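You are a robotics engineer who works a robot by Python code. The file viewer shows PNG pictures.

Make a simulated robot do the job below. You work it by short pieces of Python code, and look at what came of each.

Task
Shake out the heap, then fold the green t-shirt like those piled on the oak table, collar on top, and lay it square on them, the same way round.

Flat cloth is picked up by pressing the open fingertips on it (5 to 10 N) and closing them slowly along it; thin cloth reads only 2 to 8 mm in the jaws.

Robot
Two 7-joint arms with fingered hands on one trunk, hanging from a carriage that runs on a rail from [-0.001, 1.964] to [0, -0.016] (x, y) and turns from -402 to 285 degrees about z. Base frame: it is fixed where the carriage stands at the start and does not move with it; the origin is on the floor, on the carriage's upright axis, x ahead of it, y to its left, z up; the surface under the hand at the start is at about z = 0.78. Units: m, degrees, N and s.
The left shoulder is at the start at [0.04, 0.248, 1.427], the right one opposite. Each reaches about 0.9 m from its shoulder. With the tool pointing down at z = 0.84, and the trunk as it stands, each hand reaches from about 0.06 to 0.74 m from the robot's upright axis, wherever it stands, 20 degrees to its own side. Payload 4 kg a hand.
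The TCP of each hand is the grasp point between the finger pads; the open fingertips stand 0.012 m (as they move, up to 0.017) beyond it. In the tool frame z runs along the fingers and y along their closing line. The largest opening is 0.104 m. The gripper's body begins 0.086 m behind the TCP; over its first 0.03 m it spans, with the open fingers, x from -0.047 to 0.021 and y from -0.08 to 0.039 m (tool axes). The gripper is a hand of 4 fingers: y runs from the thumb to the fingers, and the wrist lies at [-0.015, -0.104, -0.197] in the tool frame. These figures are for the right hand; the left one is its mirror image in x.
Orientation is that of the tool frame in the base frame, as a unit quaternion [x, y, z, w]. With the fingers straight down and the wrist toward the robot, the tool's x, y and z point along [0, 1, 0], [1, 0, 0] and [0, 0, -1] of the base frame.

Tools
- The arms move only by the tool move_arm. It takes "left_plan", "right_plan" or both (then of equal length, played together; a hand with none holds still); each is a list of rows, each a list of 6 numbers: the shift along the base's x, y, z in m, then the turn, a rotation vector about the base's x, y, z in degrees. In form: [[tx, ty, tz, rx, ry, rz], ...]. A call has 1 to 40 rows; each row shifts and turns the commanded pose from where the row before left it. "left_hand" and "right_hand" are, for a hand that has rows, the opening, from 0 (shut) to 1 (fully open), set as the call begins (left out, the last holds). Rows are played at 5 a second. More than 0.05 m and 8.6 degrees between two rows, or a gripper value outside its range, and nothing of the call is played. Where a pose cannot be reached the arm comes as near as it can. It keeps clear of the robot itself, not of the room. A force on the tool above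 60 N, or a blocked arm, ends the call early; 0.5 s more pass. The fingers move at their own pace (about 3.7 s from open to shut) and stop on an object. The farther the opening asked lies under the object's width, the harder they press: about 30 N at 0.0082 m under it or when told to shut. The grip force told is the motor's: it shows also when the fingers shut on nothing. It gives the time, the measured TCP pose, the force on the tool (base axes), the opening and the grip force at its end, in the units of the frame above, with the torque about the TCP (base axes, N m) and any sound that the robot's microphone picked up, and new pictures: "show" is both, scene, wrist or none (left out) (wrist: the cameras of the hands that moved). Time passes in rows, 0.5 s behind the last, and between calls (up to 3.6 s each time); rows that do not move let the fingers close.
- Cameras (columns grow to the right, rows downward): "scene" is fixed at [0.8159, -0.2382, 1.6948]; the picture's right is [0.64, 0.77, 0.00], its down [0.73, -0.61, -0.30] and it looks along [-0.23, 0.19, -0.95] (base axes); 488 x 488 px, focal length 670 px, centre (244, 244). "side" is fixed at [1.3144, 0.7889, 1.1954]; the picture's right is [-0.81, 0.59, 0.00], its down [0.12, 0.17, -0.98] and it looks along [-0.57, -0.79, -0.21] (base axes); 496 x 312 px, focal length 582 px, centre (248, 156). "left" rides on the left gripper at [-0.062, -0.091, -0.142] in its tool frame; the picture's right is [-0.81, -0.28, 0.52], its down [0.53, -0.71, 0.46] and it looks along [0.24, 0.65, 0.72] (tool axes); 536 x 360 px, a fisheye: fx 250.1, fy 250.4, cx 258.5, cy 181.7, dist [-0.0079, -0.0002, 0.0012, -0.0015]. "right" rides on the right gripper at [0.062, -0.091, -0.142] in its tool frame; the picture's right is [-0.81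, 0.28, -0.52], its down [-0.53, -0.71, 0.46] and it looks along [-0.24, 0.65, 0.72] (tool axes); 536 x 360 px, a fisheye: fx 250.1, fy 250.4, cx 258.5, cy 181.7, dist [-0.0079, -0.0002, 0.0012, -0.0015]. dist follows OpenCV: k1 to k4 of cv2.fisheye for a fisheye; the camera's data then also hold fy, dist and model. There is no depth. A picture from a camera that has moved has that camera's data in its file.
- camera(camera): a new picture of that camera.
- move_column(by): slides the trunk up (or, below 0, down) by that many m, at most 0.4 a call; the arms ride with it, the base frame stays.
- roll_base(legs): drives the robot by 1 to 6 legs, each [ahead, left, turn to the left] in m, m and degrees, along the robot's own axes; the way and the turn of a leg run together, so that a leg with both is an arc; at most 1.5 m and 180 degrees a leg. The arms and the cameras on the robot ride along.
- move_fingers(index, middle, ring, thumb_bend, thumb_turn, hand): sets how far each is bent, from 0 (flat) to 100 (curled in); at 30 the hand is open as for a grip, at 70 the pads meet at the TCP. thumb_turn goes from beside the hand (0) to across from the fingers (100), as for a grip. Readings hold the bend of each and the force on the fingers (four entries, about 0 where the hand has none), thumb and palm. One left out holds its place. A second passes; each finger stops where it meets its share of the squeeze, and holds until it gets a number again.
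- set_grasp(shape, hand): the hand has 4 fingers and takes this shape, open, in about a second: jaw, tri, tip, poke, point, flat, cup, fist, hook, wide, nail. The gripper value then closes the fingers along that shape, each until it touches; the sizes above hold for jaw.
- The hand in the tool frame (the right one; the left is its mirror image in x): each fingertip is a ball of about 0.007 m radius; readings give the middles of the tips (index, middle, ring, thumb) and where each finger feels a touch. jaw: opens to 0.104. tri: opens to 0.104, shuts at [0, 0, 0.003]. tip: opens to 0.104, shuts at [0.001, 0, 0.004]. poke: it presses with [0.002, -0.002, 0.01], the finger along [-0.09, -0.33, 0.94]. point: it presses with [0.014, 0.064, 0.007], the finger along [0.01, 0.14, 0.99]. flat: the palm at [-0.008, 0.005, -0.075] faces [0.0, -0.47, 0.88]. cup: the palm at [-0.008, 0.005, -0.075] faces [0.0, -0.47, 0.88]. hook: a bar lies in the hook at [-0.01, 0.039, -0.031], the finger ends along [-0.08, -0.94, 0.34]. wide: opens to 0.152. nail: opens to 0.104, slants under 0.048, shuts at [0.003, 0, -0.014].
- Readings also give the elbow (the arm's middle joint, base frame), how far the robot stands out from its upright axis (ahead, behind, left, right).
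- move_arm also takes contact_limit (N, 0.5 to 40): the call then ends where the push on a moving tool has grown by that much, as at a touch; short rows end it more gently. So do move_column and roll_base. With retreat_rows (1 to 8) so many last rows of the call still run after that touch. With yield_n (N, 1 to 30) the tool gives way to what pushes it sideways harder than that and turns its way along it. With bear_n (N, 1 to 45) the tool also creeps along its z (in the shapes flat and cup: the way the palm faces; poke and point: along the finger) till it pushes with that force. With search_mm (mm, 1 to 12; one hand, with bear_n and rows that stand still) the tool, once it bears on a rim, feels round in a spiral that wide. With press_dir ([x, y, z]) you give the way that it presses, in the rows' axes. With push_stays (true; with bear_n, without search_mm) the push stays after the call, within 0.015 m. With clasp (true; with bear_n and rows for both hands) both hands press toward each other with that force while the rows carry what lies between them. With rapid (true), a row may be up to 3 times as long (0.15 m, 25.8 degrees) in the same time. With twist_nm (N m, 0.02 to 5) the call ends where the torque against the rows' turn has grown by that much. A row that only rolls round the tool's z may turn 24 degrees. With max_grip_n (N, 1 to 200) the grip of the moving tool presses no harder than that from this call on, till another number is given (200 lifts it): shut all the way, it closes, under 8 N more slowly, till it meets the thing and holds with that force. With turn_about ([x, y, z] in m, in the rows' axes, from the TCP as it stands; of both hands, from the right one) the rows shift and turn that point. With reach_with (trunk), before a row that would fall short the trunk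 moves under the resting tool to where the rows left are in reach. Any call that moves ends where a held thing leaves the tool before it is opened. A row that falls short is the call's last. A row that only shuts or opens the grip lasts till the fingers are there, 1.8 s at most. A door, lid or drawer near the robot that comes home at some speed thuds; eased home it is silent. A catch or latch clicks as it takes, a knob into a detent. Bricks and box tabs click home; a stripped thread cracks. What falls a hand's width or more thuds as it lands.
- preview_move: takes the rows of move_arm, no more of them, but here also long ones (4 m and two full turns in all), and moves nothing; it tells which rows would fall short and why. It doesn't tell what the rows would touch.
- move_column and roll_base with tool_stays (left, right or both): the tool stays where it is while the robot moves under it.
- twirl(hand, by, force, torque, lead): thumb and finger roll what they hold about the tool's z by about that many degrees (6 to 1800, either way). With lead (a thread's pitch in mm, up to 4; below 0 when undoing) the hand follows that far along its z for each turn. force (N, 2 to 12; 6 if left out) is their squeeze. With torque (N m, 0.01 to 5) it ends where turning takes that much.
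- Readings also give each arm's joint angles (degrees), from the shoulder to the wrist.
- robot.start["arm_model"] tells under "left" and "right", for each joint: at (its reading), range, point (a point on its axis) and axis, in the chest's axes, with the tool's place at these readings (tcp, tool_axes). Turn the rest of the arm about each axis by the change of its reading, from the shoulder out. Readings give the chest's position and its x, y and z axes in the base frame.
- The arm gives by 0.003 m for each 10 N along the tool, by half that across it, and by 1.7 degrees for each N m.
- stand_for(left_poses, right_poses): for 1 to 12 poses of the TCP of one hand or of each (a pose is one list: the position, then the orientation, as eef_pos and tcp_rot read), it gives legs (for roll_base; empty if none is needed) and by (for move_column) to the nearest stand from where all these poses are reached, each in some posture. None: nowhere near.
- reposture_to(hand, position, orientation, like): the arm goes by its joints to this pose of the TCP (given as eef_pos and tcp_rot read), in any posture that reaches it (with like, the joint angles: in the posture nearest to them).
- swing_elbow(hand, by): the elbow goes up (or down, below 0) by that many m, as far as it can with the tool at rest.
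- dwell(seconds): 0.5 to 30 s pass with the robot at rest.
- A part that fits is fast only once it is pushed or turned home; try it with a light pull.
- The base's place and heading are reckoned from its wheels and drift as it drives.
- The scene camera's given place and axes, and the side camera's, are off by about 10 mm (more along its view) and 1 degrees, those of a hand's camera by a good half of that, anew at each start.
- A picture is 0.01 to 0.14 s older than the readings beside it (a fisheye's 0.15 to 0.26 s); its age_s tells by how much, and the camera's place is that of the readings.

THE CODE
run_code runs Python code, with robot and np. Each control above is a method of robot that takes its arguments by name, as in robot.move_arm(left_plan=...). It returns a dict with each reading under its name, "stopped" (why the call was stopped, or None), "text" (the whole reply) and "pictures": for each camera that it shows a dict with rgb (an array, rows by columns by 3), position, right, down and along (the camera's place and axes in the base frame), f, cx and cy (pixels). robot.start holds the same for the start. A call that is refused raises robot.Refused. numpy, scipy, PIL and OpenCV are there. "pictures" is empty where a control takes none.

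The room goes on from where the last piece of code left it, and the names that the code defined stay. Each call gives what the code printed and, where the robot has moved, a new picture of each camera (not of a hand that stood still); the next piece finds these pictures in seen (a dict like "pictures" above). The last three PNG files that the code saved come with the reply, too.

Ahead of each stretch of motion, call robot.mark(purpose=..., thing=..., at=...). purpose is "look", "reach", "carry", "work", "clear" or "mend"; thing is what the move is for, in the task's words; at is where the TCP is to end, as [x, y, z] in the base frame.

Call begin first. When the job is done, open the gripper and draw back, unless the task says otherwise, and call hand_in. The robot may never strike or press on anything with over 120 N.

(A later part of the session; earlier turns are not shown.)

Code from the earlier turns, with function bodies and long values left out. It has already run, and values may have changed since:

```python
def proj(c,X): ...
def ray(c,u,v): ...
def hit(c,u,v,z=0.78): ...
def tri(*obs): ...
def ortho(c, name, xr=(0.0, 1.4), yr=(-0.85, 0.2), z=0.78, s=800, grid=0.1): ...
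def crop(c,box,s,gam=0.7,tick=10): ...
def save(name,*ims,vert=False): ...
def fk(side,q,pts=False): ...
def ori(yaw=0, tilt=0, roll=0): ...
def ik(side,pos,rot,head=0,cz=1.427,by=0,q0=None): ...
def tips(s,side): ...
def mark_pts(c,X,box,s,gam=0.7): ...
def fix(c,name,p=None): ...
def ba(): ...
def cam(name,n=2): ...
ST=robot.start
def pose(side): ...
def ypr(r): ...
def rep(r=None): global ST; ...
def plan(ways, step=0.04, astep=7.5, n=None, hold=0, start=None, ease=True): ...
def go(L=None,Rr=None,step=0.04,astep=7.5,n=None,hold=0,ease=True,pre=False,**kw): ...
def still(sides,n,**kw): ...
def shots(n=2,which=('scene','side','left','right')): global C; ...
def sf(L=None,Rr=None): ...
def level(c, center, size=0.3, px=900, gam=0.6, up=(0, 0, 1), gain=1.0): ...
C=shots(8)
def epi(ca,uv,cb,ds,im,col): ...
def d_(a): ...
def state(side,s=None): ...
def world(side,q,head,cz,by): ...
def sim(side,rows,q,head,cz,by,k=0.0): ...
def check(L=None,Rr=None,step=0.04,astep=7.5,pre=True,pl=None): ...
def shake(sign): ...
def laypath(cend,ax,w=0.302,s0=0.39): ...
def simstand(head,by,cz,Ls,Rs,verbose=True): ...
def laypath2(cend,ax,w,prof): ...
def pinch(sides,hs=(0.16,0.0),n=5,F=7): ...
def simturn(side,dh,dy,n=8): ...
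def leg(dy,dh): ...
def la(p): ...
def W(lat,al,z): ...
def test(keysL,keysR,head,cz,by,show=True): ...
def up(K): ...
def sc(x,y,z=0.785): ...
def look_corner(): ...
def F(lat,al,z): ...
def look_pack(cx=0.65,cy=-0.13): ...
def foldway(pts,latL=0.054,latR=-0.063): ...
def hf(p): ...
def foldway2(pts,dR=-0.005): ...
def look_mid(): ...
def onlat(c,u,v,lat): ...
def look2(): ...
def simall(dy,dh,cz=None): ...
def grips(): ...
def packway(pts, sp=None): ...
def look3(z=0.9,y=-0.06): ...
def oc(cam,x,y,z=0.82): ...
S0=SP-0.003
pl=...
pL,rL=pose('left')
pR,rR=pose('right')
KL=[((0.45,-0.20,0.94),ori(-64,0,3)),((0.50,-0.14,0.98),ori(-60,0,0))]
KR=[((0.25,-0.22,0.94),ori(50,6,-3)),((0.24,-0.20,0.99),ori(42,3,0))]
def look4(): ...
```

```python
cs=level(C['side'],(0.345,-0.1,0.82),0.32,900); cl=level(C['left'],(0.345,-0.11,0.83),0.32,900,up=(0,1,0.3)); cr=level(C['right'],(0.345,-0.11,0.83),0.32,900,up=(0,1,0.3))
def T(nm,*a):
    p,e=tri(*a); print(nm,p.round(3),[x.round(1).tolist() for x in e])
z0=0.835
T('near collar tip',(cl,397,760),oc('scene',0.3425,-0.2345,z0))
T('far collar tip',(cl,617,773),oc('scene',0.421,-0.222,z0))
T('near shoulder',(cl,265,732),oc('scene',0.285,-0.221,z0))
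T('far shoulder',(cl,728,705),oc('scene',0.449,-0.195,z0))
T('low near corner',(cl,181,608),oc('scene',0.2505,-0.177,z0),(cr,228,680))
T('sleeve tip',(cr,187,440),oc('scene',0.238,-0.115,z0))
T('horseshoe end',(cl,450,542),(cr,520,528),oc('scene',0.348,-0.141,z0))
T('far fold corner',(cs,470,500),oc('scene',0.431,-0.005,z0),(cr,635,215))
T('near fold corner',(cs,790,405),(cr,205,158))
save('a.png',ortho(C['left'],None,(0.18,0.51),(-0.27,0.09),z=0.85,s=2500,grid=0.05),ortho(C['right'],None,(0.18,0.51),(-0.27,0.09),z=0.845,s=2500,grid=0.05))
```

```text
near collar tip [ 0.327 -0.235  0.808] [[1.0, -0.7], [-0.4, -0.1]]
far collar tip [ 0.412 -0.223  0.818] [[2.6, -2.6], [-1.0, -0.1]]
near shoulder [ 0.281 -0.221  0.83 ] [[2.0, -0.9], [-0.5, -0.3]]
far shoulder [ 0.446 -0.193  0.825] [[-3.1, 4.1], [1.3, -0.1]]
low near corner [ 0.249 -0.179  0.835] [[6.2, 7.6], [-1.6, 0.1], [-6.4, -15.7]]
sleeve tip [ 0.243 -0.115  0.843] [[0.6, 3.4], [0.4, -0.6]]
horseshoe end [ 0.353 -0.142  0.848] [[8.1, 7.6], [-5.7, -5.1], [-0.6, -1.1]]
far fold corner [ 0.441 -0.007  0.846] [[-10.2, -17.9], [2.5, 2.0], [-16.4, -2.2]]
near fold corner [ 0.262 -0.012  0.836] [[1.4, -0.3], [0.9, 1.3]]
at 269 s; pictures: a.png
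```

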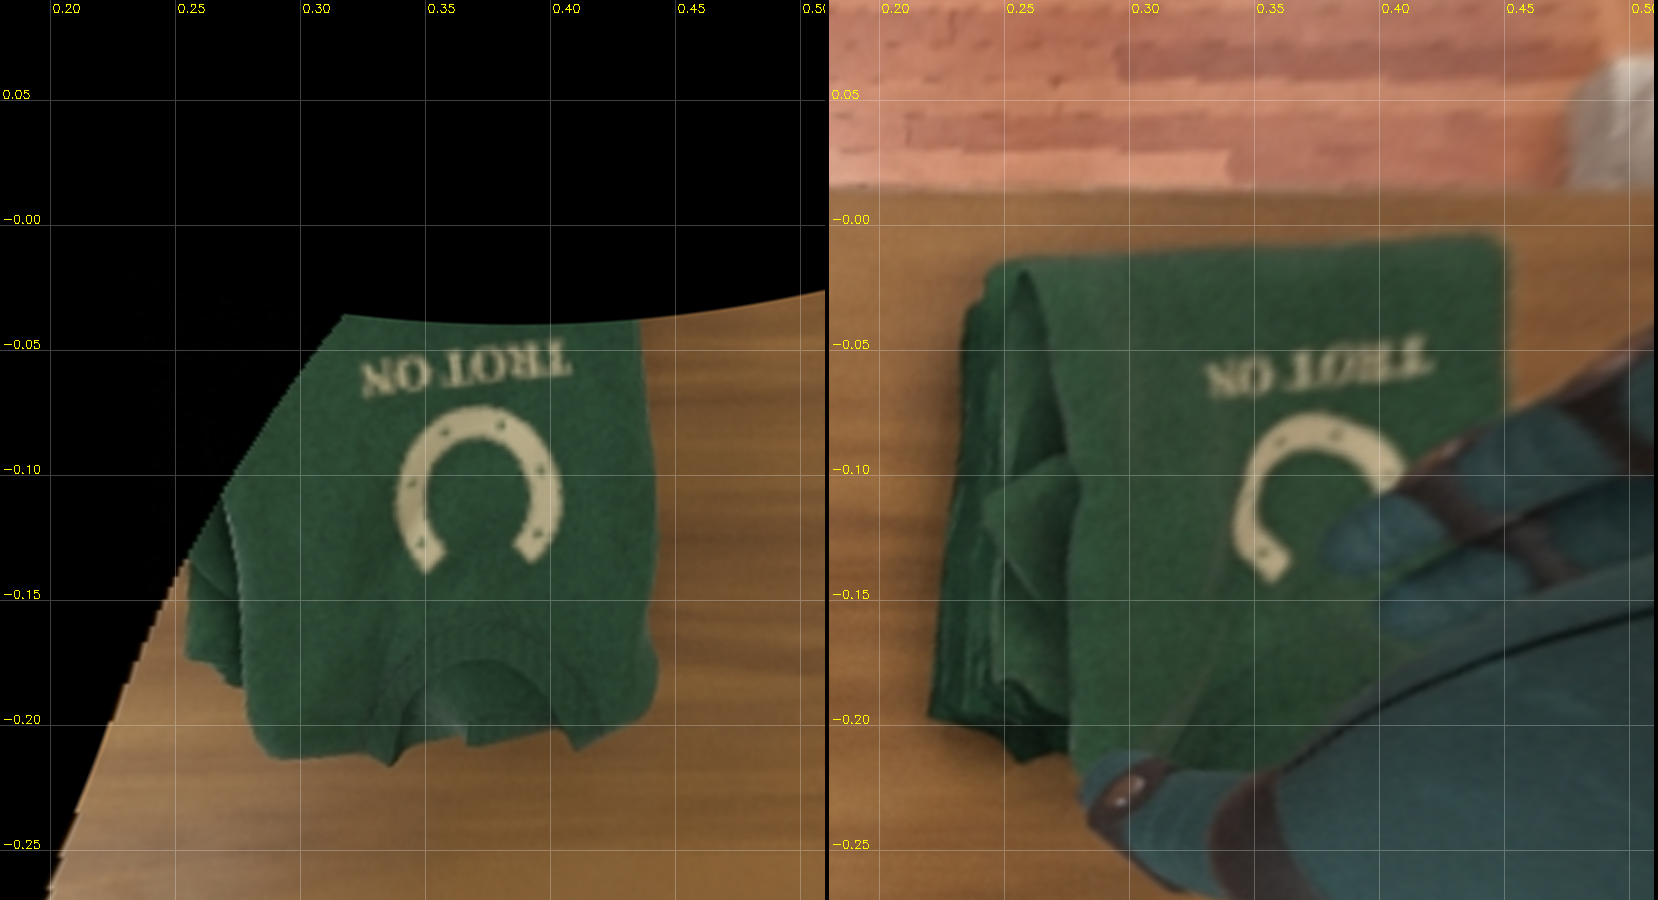

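```python
KL=[((0.52,-0.06,1.0),ori(-62,0,0)),((0.53,0.03,1.0),ori(-62,0,0)),((0.53,0.07,1.0),ori(-62,0,0))]
KR=[((0.285,-0.145,0.93),ori(66,2,0)),((0.306,-0.115,0.88),ori(80,1,0)),((0.306,-0.115,0.851),ori(80,1,0))]
check(KL,KR,step=0.025,astep=6)
robot.mark(purpose='work',thing='green t-shirt (squaring its top half on the pile)',at=[0.294,-0.095,0.851])
go(KL,KR,step=0.022,astep=6,hold=2,right_hand=0.88)
def look5():
    shots(4)
    save('a.png',level(C['side'],(0.345,-0.1,0.82),0.32,900,gam=0.65,gain=1.2)['t'],ortho(C['scene'],None,(0.18,0.51),(-0.27,0.09),z=0.835,s=2500,grid=0.05))
    save('b.png',ortho(C['left'],None,(0.18,0.51),(-0.27,0.09),z=0.84,s=2500,grid=0.05),level(C['right'],(0.28,-0.11,0.83),0.28,900,gam=0.6,gain=1.3)['t'])
    print(tips(ST,'right').round(3))
look5()
```

```text
left rows 11 elbow min y 0.319 min z 1.169 | wrist min y -0.033 min z 1.181 | err 0.000 end q [ 66.  56. -72. 114.  55. -62.  38.] elbow [0.49 0.52 1.19]
right rows 11 elbow min y -0.253 min z 1.112 | wrist min y -0.284 min z 1.046 | err 0.000 end q [ 55.  36. -73.  81. 102. -75. -84.] elbow [-0.04 -0.22  1.11]
every row is in reach
t 271.5 stopped None base [-0.0, 0.2756, -38.8] chest z 1.2632 out [0.62, 0.09, 0.58, 0.49]
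  left [0.53   0.0698 1.0005] ytr [-62.  -0.   0.] F [-0.2, 0.0, -0.4] w 0.0518 gf 0.1 ff [0.0, 0.0, 0.1, 0.0, 0.0, 0.0] elb [0.49 0.52 1.18] q [ 64.  56. -70. 115.  54. -64.  37.]
  right [ 0.3067 -0.1145  0.8512] ytr [80.  1. -0.] F [0.0, 0.3, 0.5] w 0.0905 gf 0.1 ff [0.0, 0.1, 0.0, 0.0, 0.0, 0.1] elb [-0.04 -0.22  1.11] q [ 55.  36. -72.  80. 102. -75. -84.]
  > left joints allow a turn about the tool's z of: [190.0, -140.0] | right joints allow a turn about the tool's z of: [220.0, -110.0] | stops so far: 1
[[ 0.31  -0.062  0.848]
 [ 0.326 -0.065  0.848]
 [ 0.344 -0.068  0.851]
 [ 0.297 -0.167  0.847]]
at 272 s; pictures: scene, right, left, side, a.png, b.png
```

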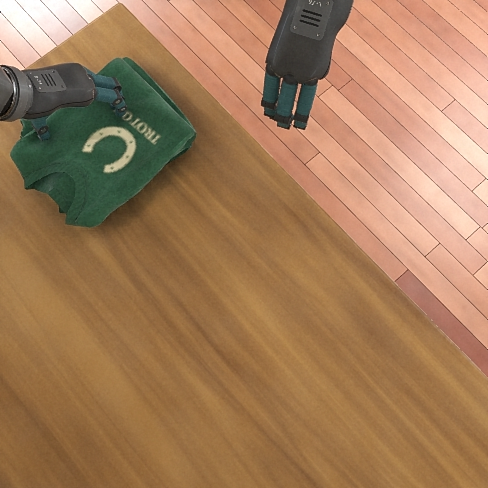

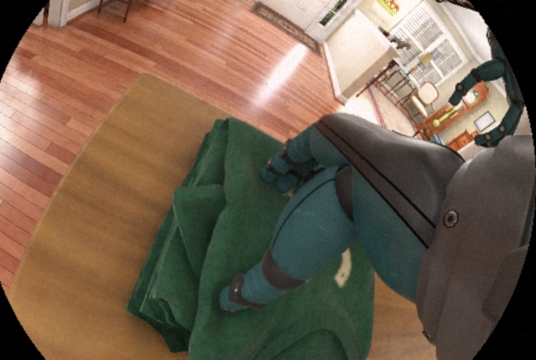

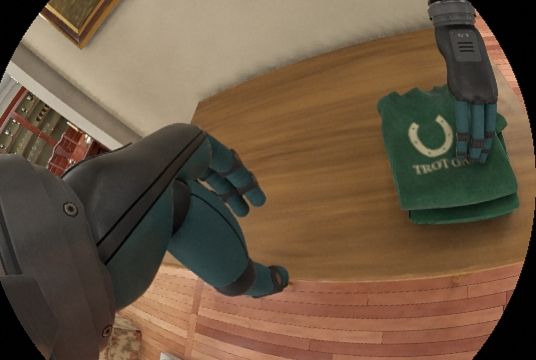

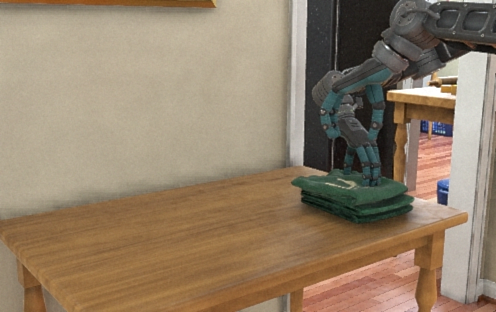

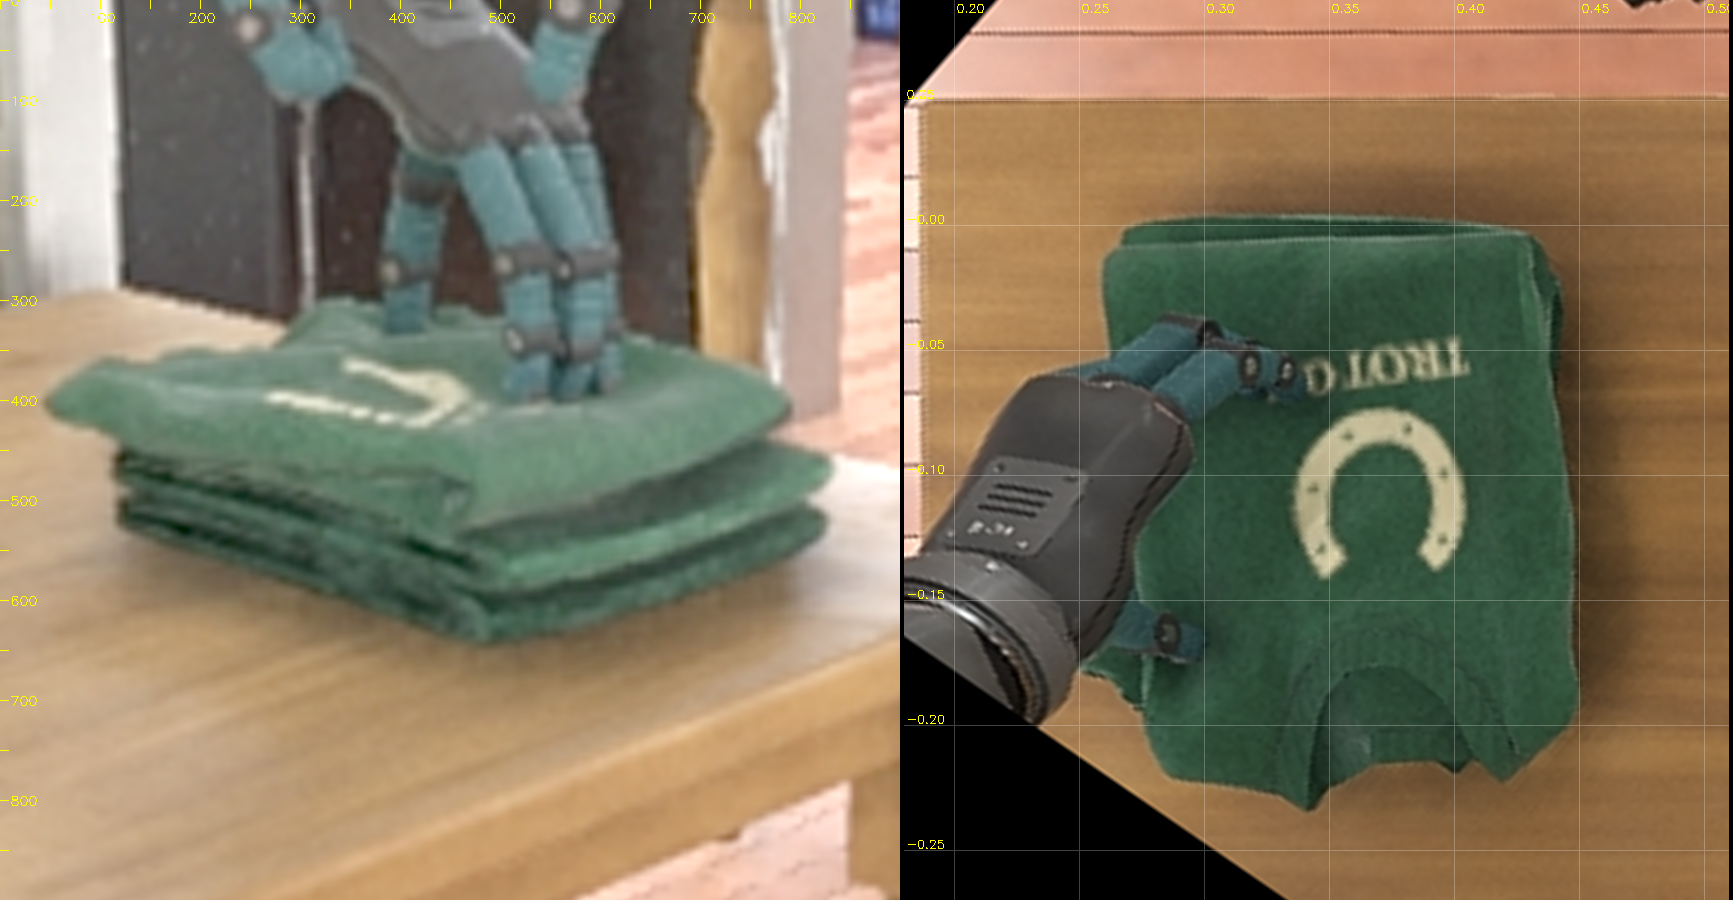

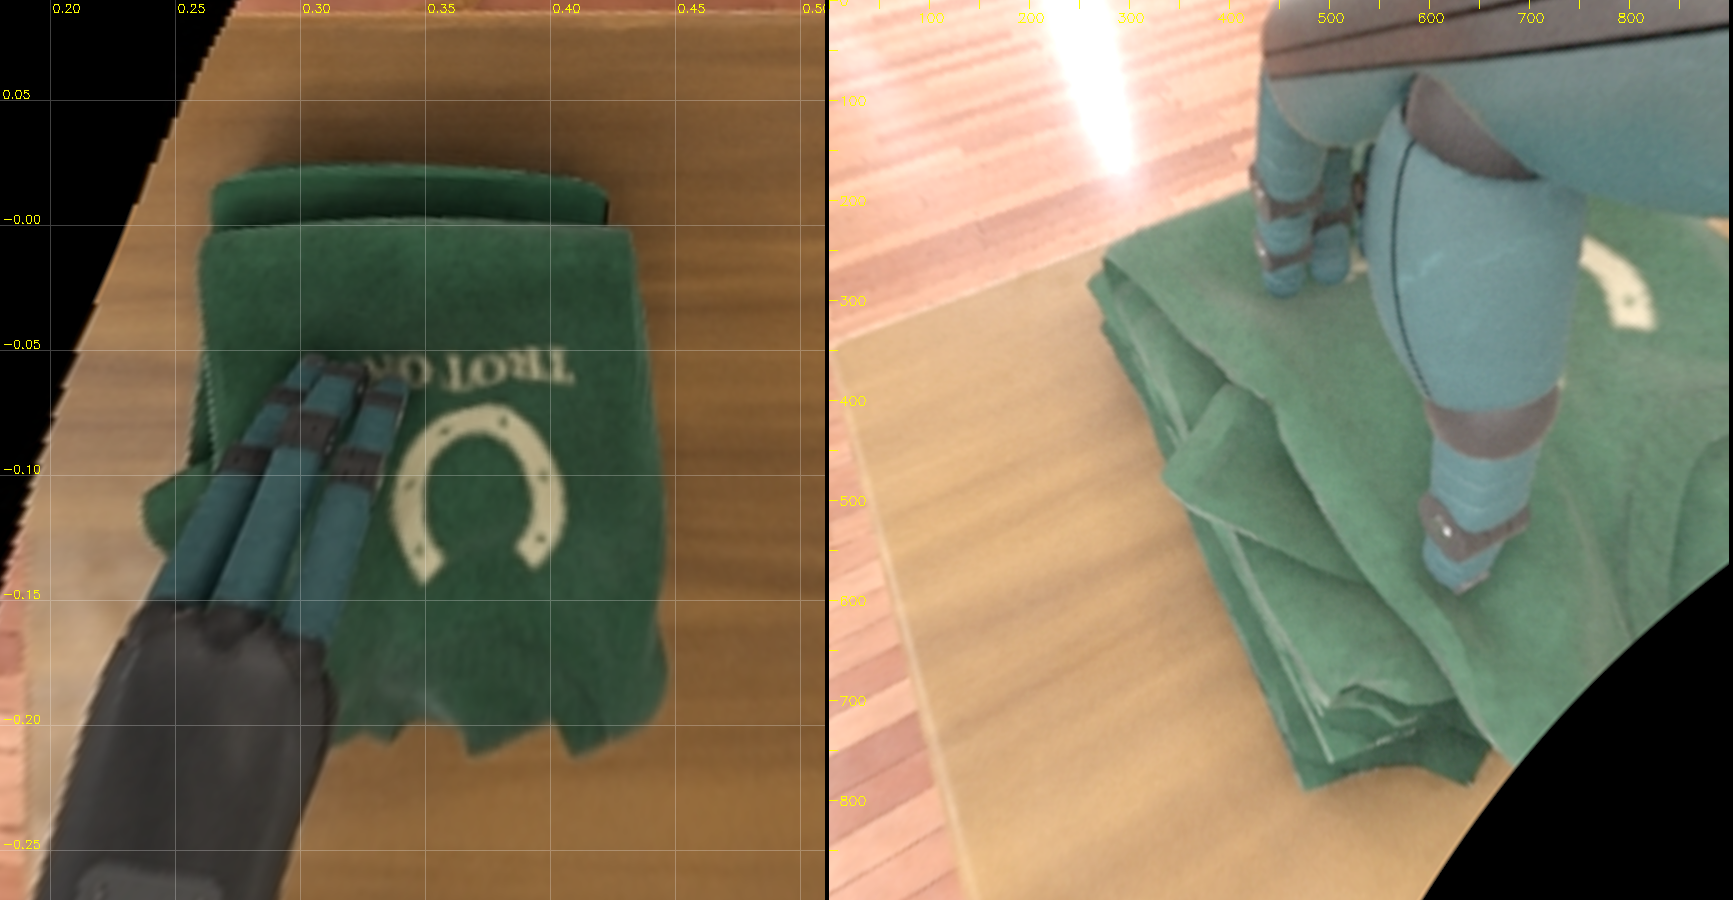

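```python
pR,rR=pose('right')
go(None,[(pR+[-0.009,0.014,0.0005],ori(75,1,0))],n=5,hold=1)
look5()
```

```text
t 273.1 stopped None base [-0.0, 0.2757, -38.8] chest z 1.2632 out [0.62, 0.09, 0.58, 0.51]
  left [0.5299 0.0694 1.0006] ytr [-62.  -0.   0.] F [-0.4, 0.0, -0.2] w 0.0518 gf 0.0 ff [0.0, 0.0, 0.0, 0.1, 0.1, 0.0] elb [0.49 0.52 1.18] q [ 64.  55. -70. 114.  54. -64.  37.]
  right [ 0.2974 -0.1008  0.8515] ytr [75.  1.  0.] F [0.5, -0.3, -0.1] w 0.0915 gf 0.1 ff [0.0, 0.0, 0.0, 0.0, 0.0, 0.0] elb [-0.06 -0.22  1.11] q [ 53.  39. -72.  87. 100. -70. -77.]
  > right joints allow a turn about the tool's z of: [170.0, -120.0] | stops so far: 1
[[ 0.306 -0.049  0.848]
 [ 0.321 -0.052  0.848]
 [ 0.339 -0.058  0.852]
 [ 0.284 -0.152  0.848]]
at 273 s; pictures: scene, right, side, a.png, b.png
```

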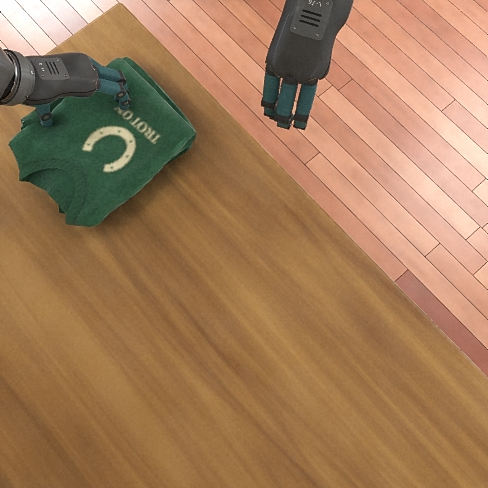

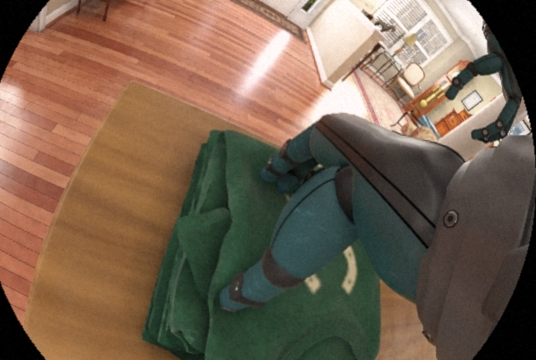

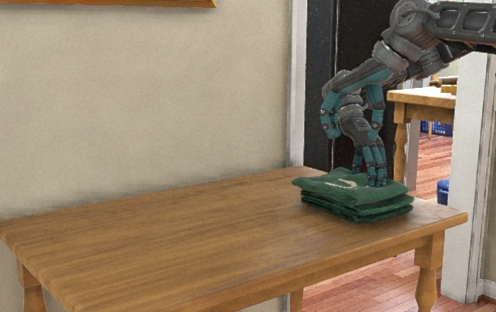

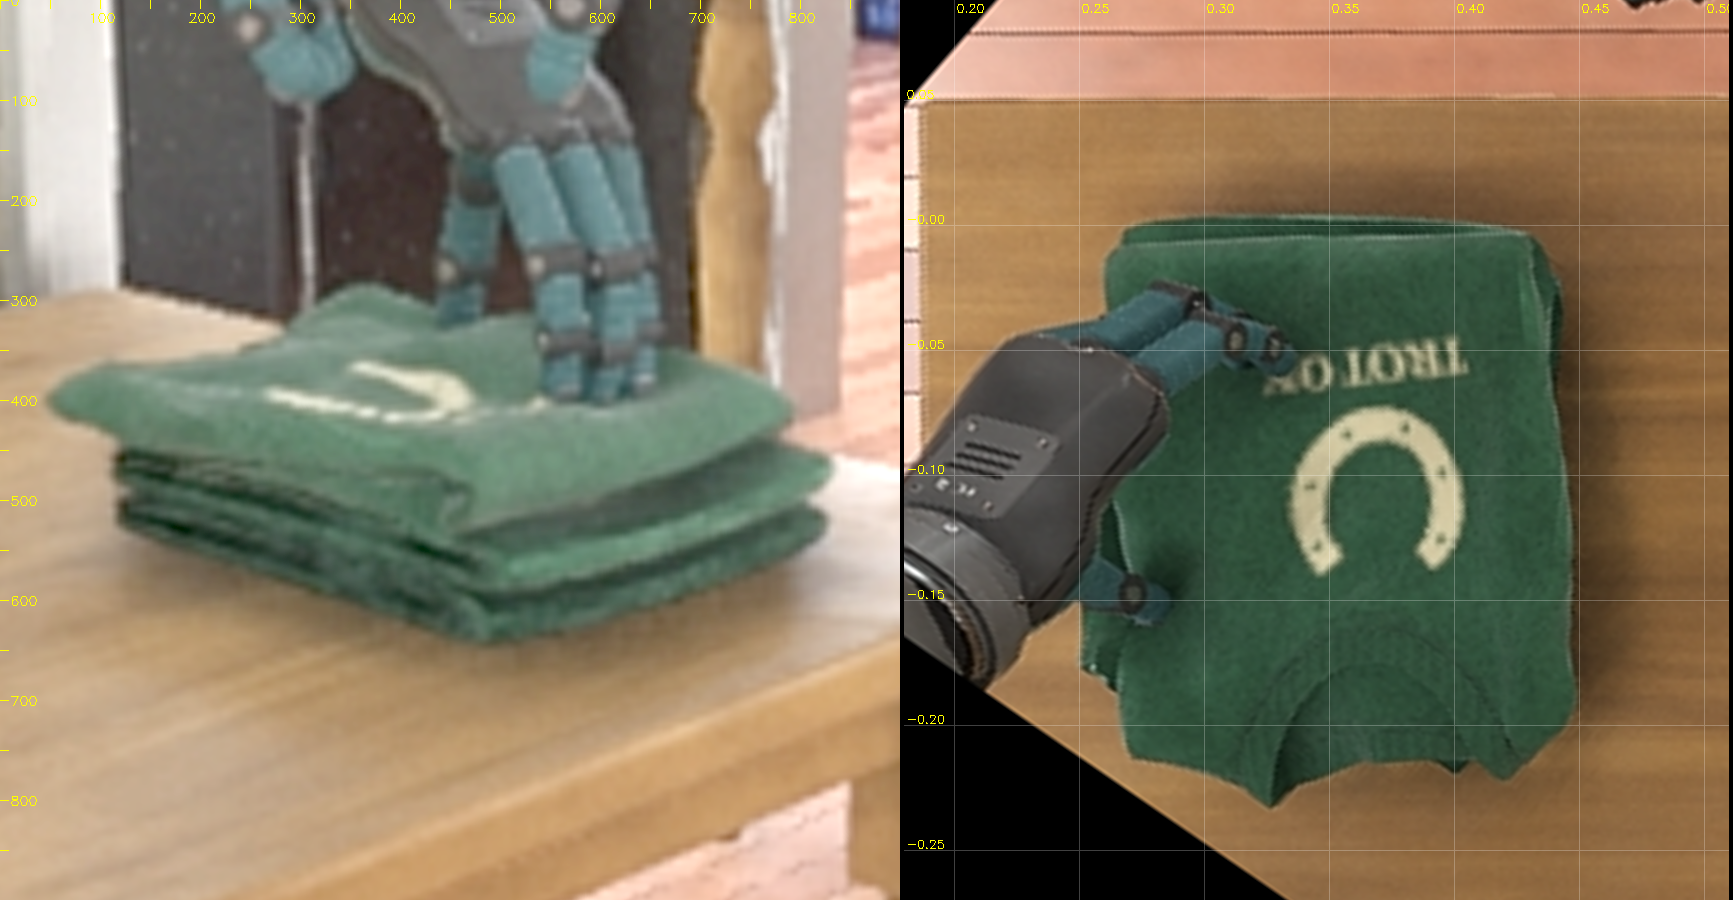

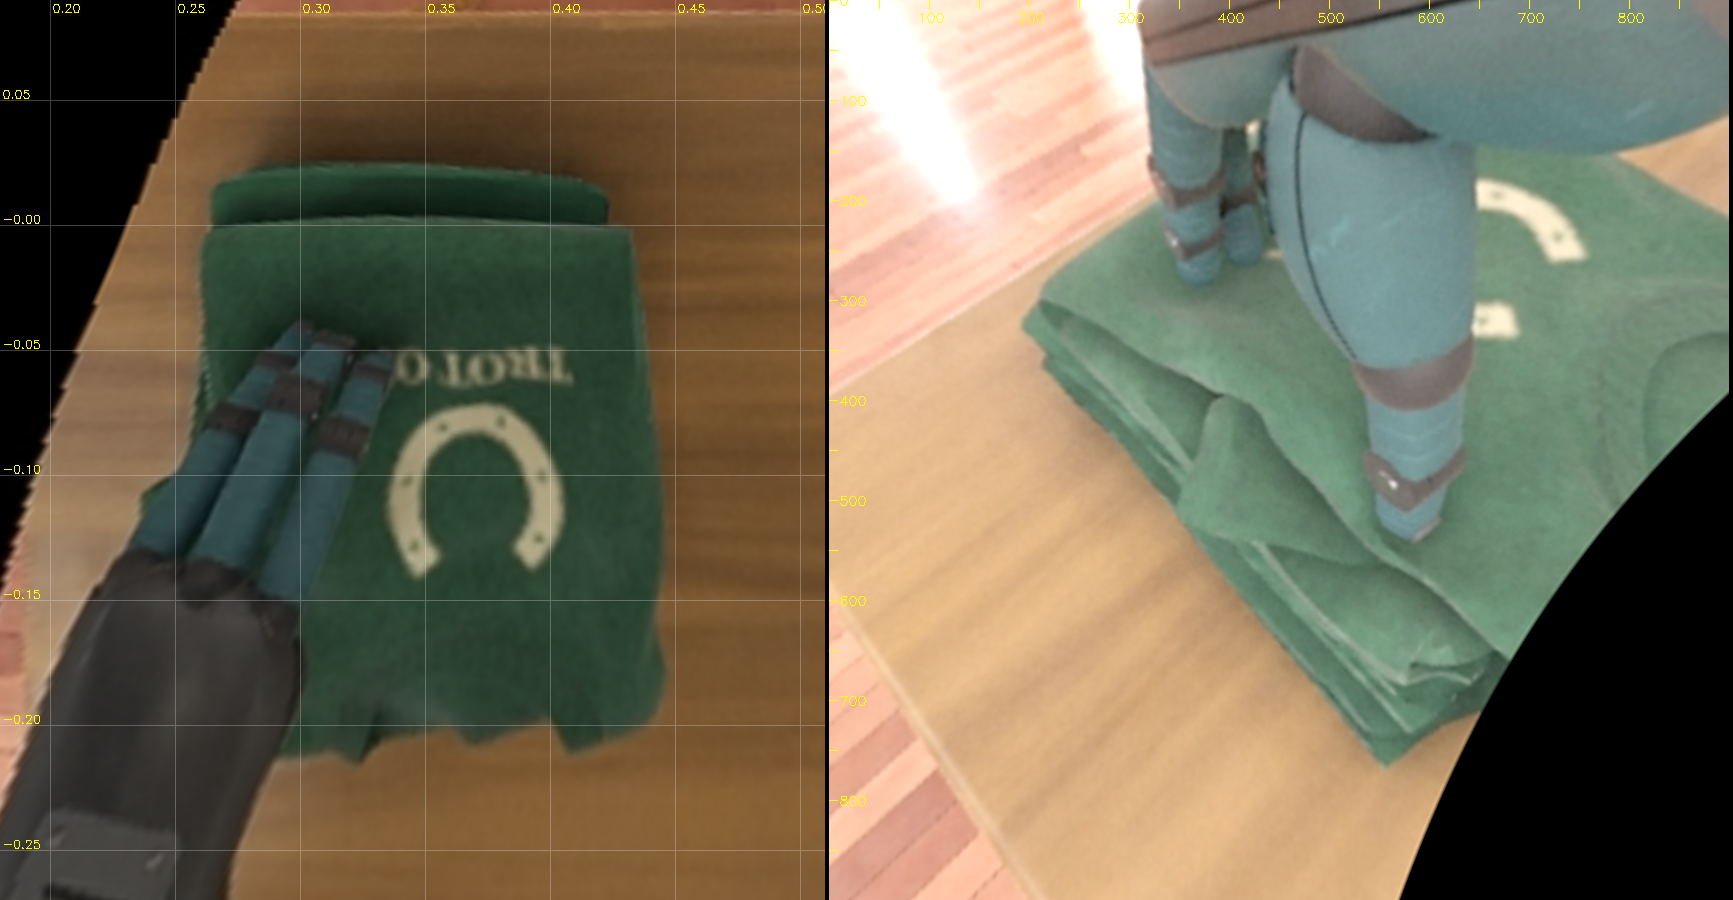

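```python
pR,rR=pose('right')
KR=[(pR+[0.002,-0.003,0.025],ori(68,1,0)),((0.335,-0.135,0.888),ori(35,1,0)),((0.352,-0.150,0.872),ori(14,0,0)),((0.352,-0.150,0.8495),ori(14,0,0))]
check(None,KR,step=0.02,astep=7)
robot.mark(purpose='work',thing='green t-shirt (squaring its top half on the pile)',at=[0.339,-0.142,0.85])
go(None,KR,step=0.012,astep=7.5,hold=2,right_hand=1.0)
print(tips(ST,'right').round(4))
look5()
```

```text
right rows 12 elbow min y -0.237 min z 1.112 | wrist min y -0.212 min z 1.046 | err 0.000 end q [ 52.  43. -74.  95.  65. -45.  -4.] elbow [-0.09 -0.23  1.11]
every row is in reach
t 276.5 stopped None base [-0.0, 0.2757, -38.8] chest z 1.2638 out [0.62, 0.09, 0.58, 0.53]
  left [0.5301 0.0694 1.0007] ytr [-62.  -0.   0.] F [-0.4, -0.3, 0.0] w 0.0518 gf 0.0 ff [0.0, 0.0, 0.0, 0.0, 0.0, 0.0] elb [0.49 0.52 1.18] q [ 65.  56. -72. 114.  54. -63.  38.]
  right [ 0.3526 -0.1497  0.8494] ytr [14. -0.  0.] F [-0.1, -0.1, 0.4] w 0.0945 gf 0.1 ff [0.0, 0.0, 0.0, 0.0, 0.0, 0.0] elb [-0.09 -0.23  1.11] q [ 52.  43. -74.  95.  66. -45.  -5.]
  > right joints allow a turn about the tool's z of: [120.0, -160.0] | stops so far: 1
[[ 0.4092 -0.1291  0.847 ]
 [ 0.4127 -0.1458  0.8452]
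 [ 0.4165 -0.1626  0.8492]
 [ 0.2943 -0.1644  0.8482]]
[[ 0.409 -0.129  0.847]
 [ 0.413 -0.146  0.845]
 [ 0.417 -0.163  0.849]
 [ 0.294 -0.164  0.848]]
at 278 s; pictures: scene, right, side, a.png, b.png
```

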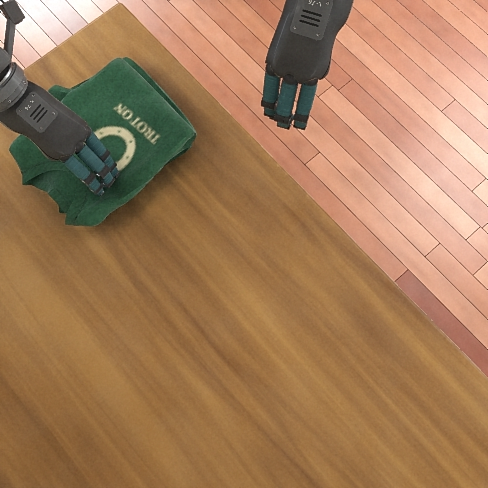

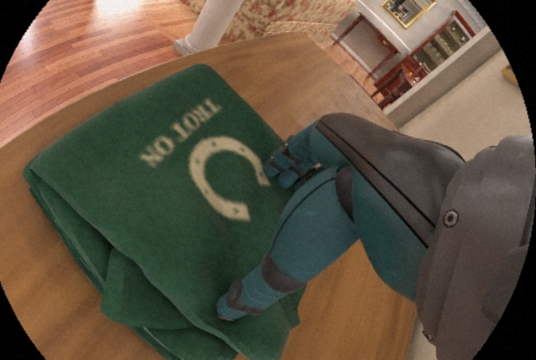

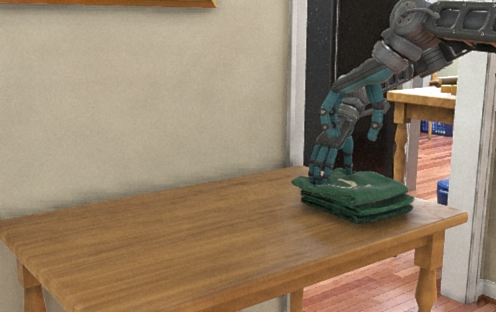

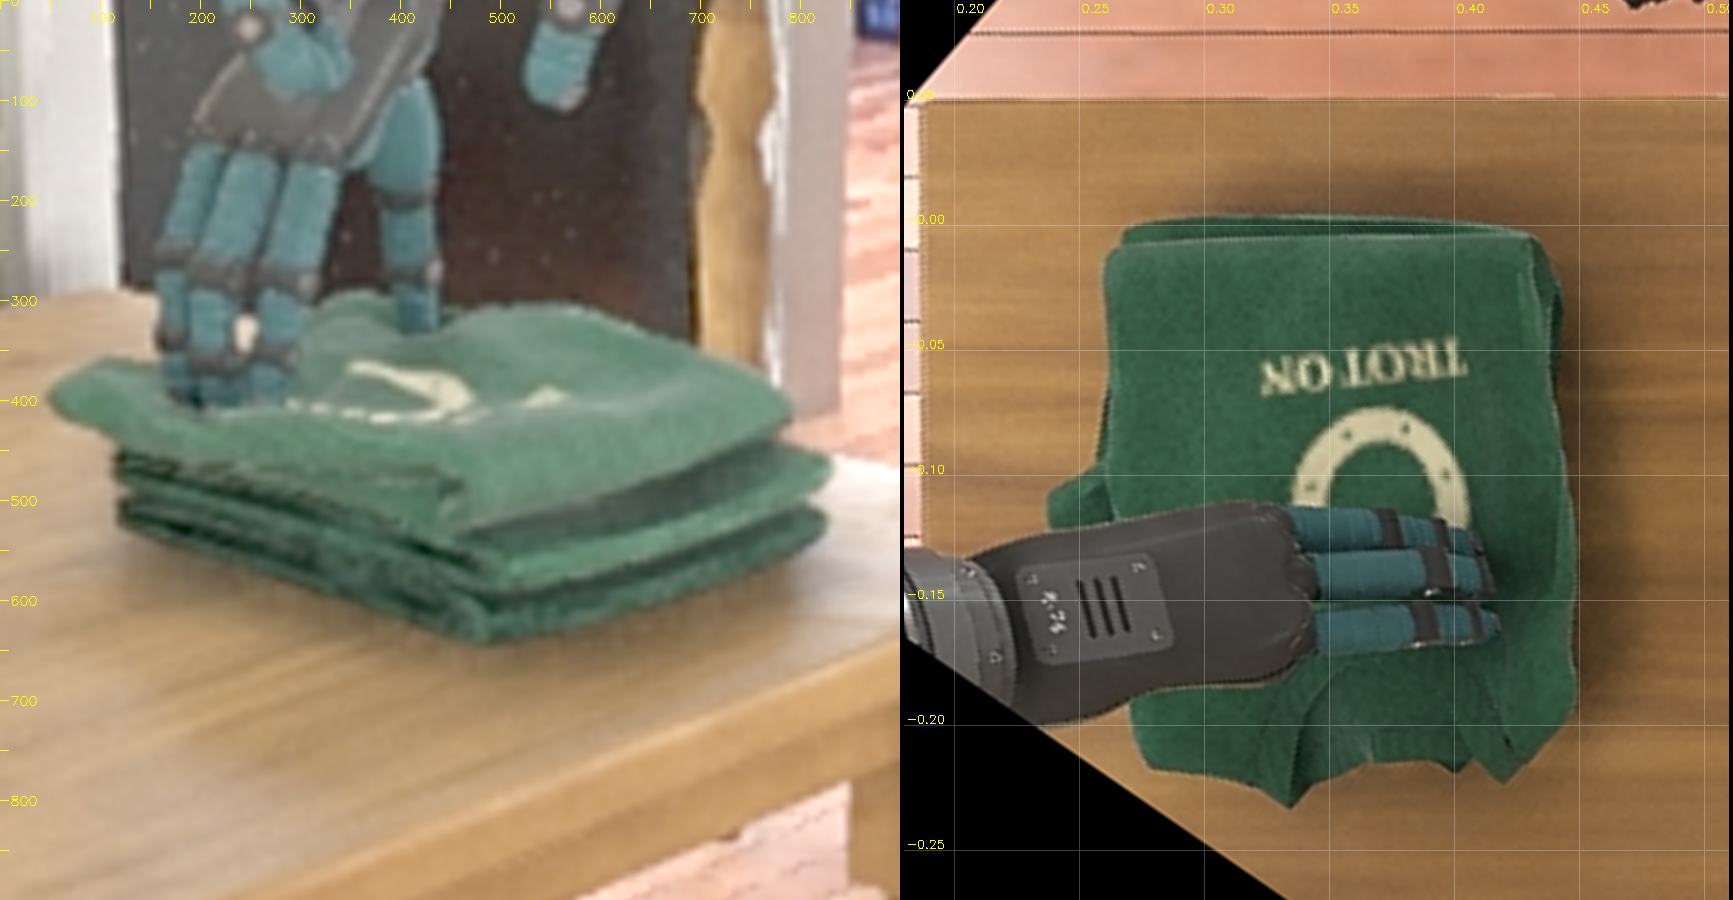

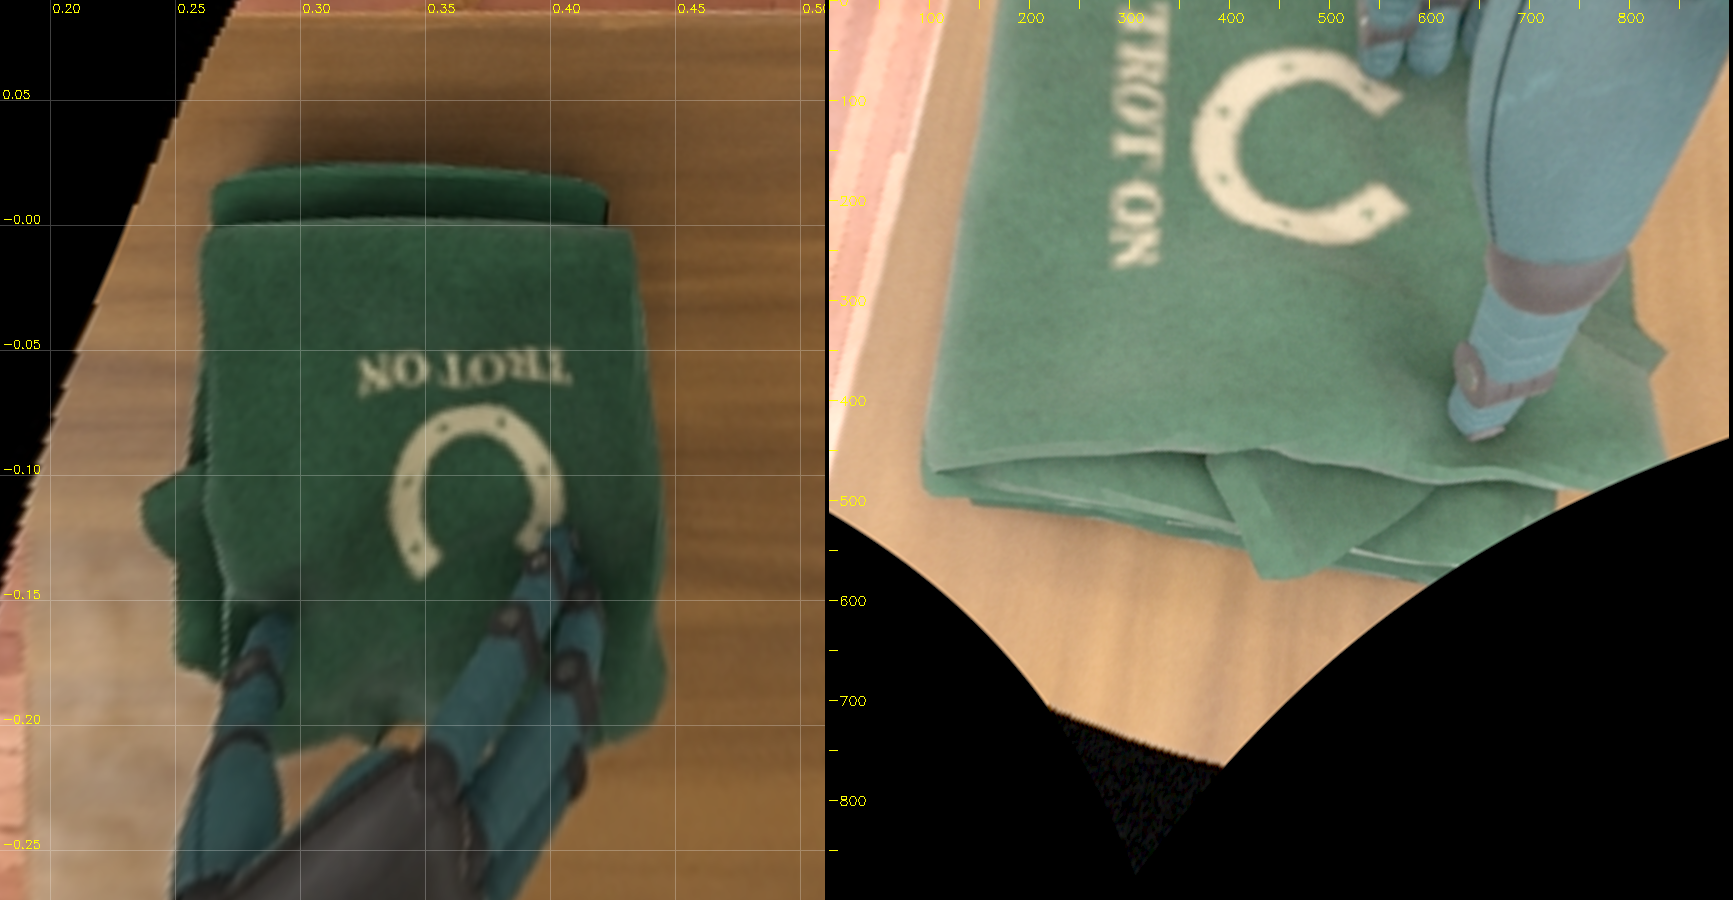

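```python
pR,rR=pose('right')
go(None,[(pR+[-0.001,0.0005,-0.002],ori(14,-0.7,0)),(pR+[-0.016,0.010,-0.002],ori(11,-0.7,0))],n=6,hold=1)
look5()
```

```text
t 282.7 stopped None base [-0.0, 0.2757, -38.8] chest z 1.2638 out [0.62, 0.09, 0.58, 0.54]
  left [0.5302 0.0694 1.0007] ytr [-62.  -0.   0.] F [-0.2, 0.1, -0.1] w 0.0518 gf 0.1 ff [0.0, 0.1, 0.0, 0.0, 0.1, 0.1] elb [0.49 0.52 1.18] q [ 65.  56. -72. 114.  54. -63.  38.]
  right [ 0.3364 -0.1396  0.8475] ytr [11. -1. -0.] F [0.6, 0.1, 0.7] w 0.0942 gf 0.0 ff [0.0, 0.0, 0.0, 0.1, 0.1, 0.1] elb [-0.1  -0.23  1.11] q [ 50.  46. -74. 100.  58. -45.   5.]
  > right joints allow a turn about the tool's z of: [170.0, -170.0] | stops so far: 1
[[ 0.394 -0.122  0.845]
 [ 0.397 -0.139  0.843]
 [ 0.399 -0.156  0.847]
 [ 0.277 -0.151  0.847]]
at 284 s; pictures: scene, right, side, a.png, b.png
```

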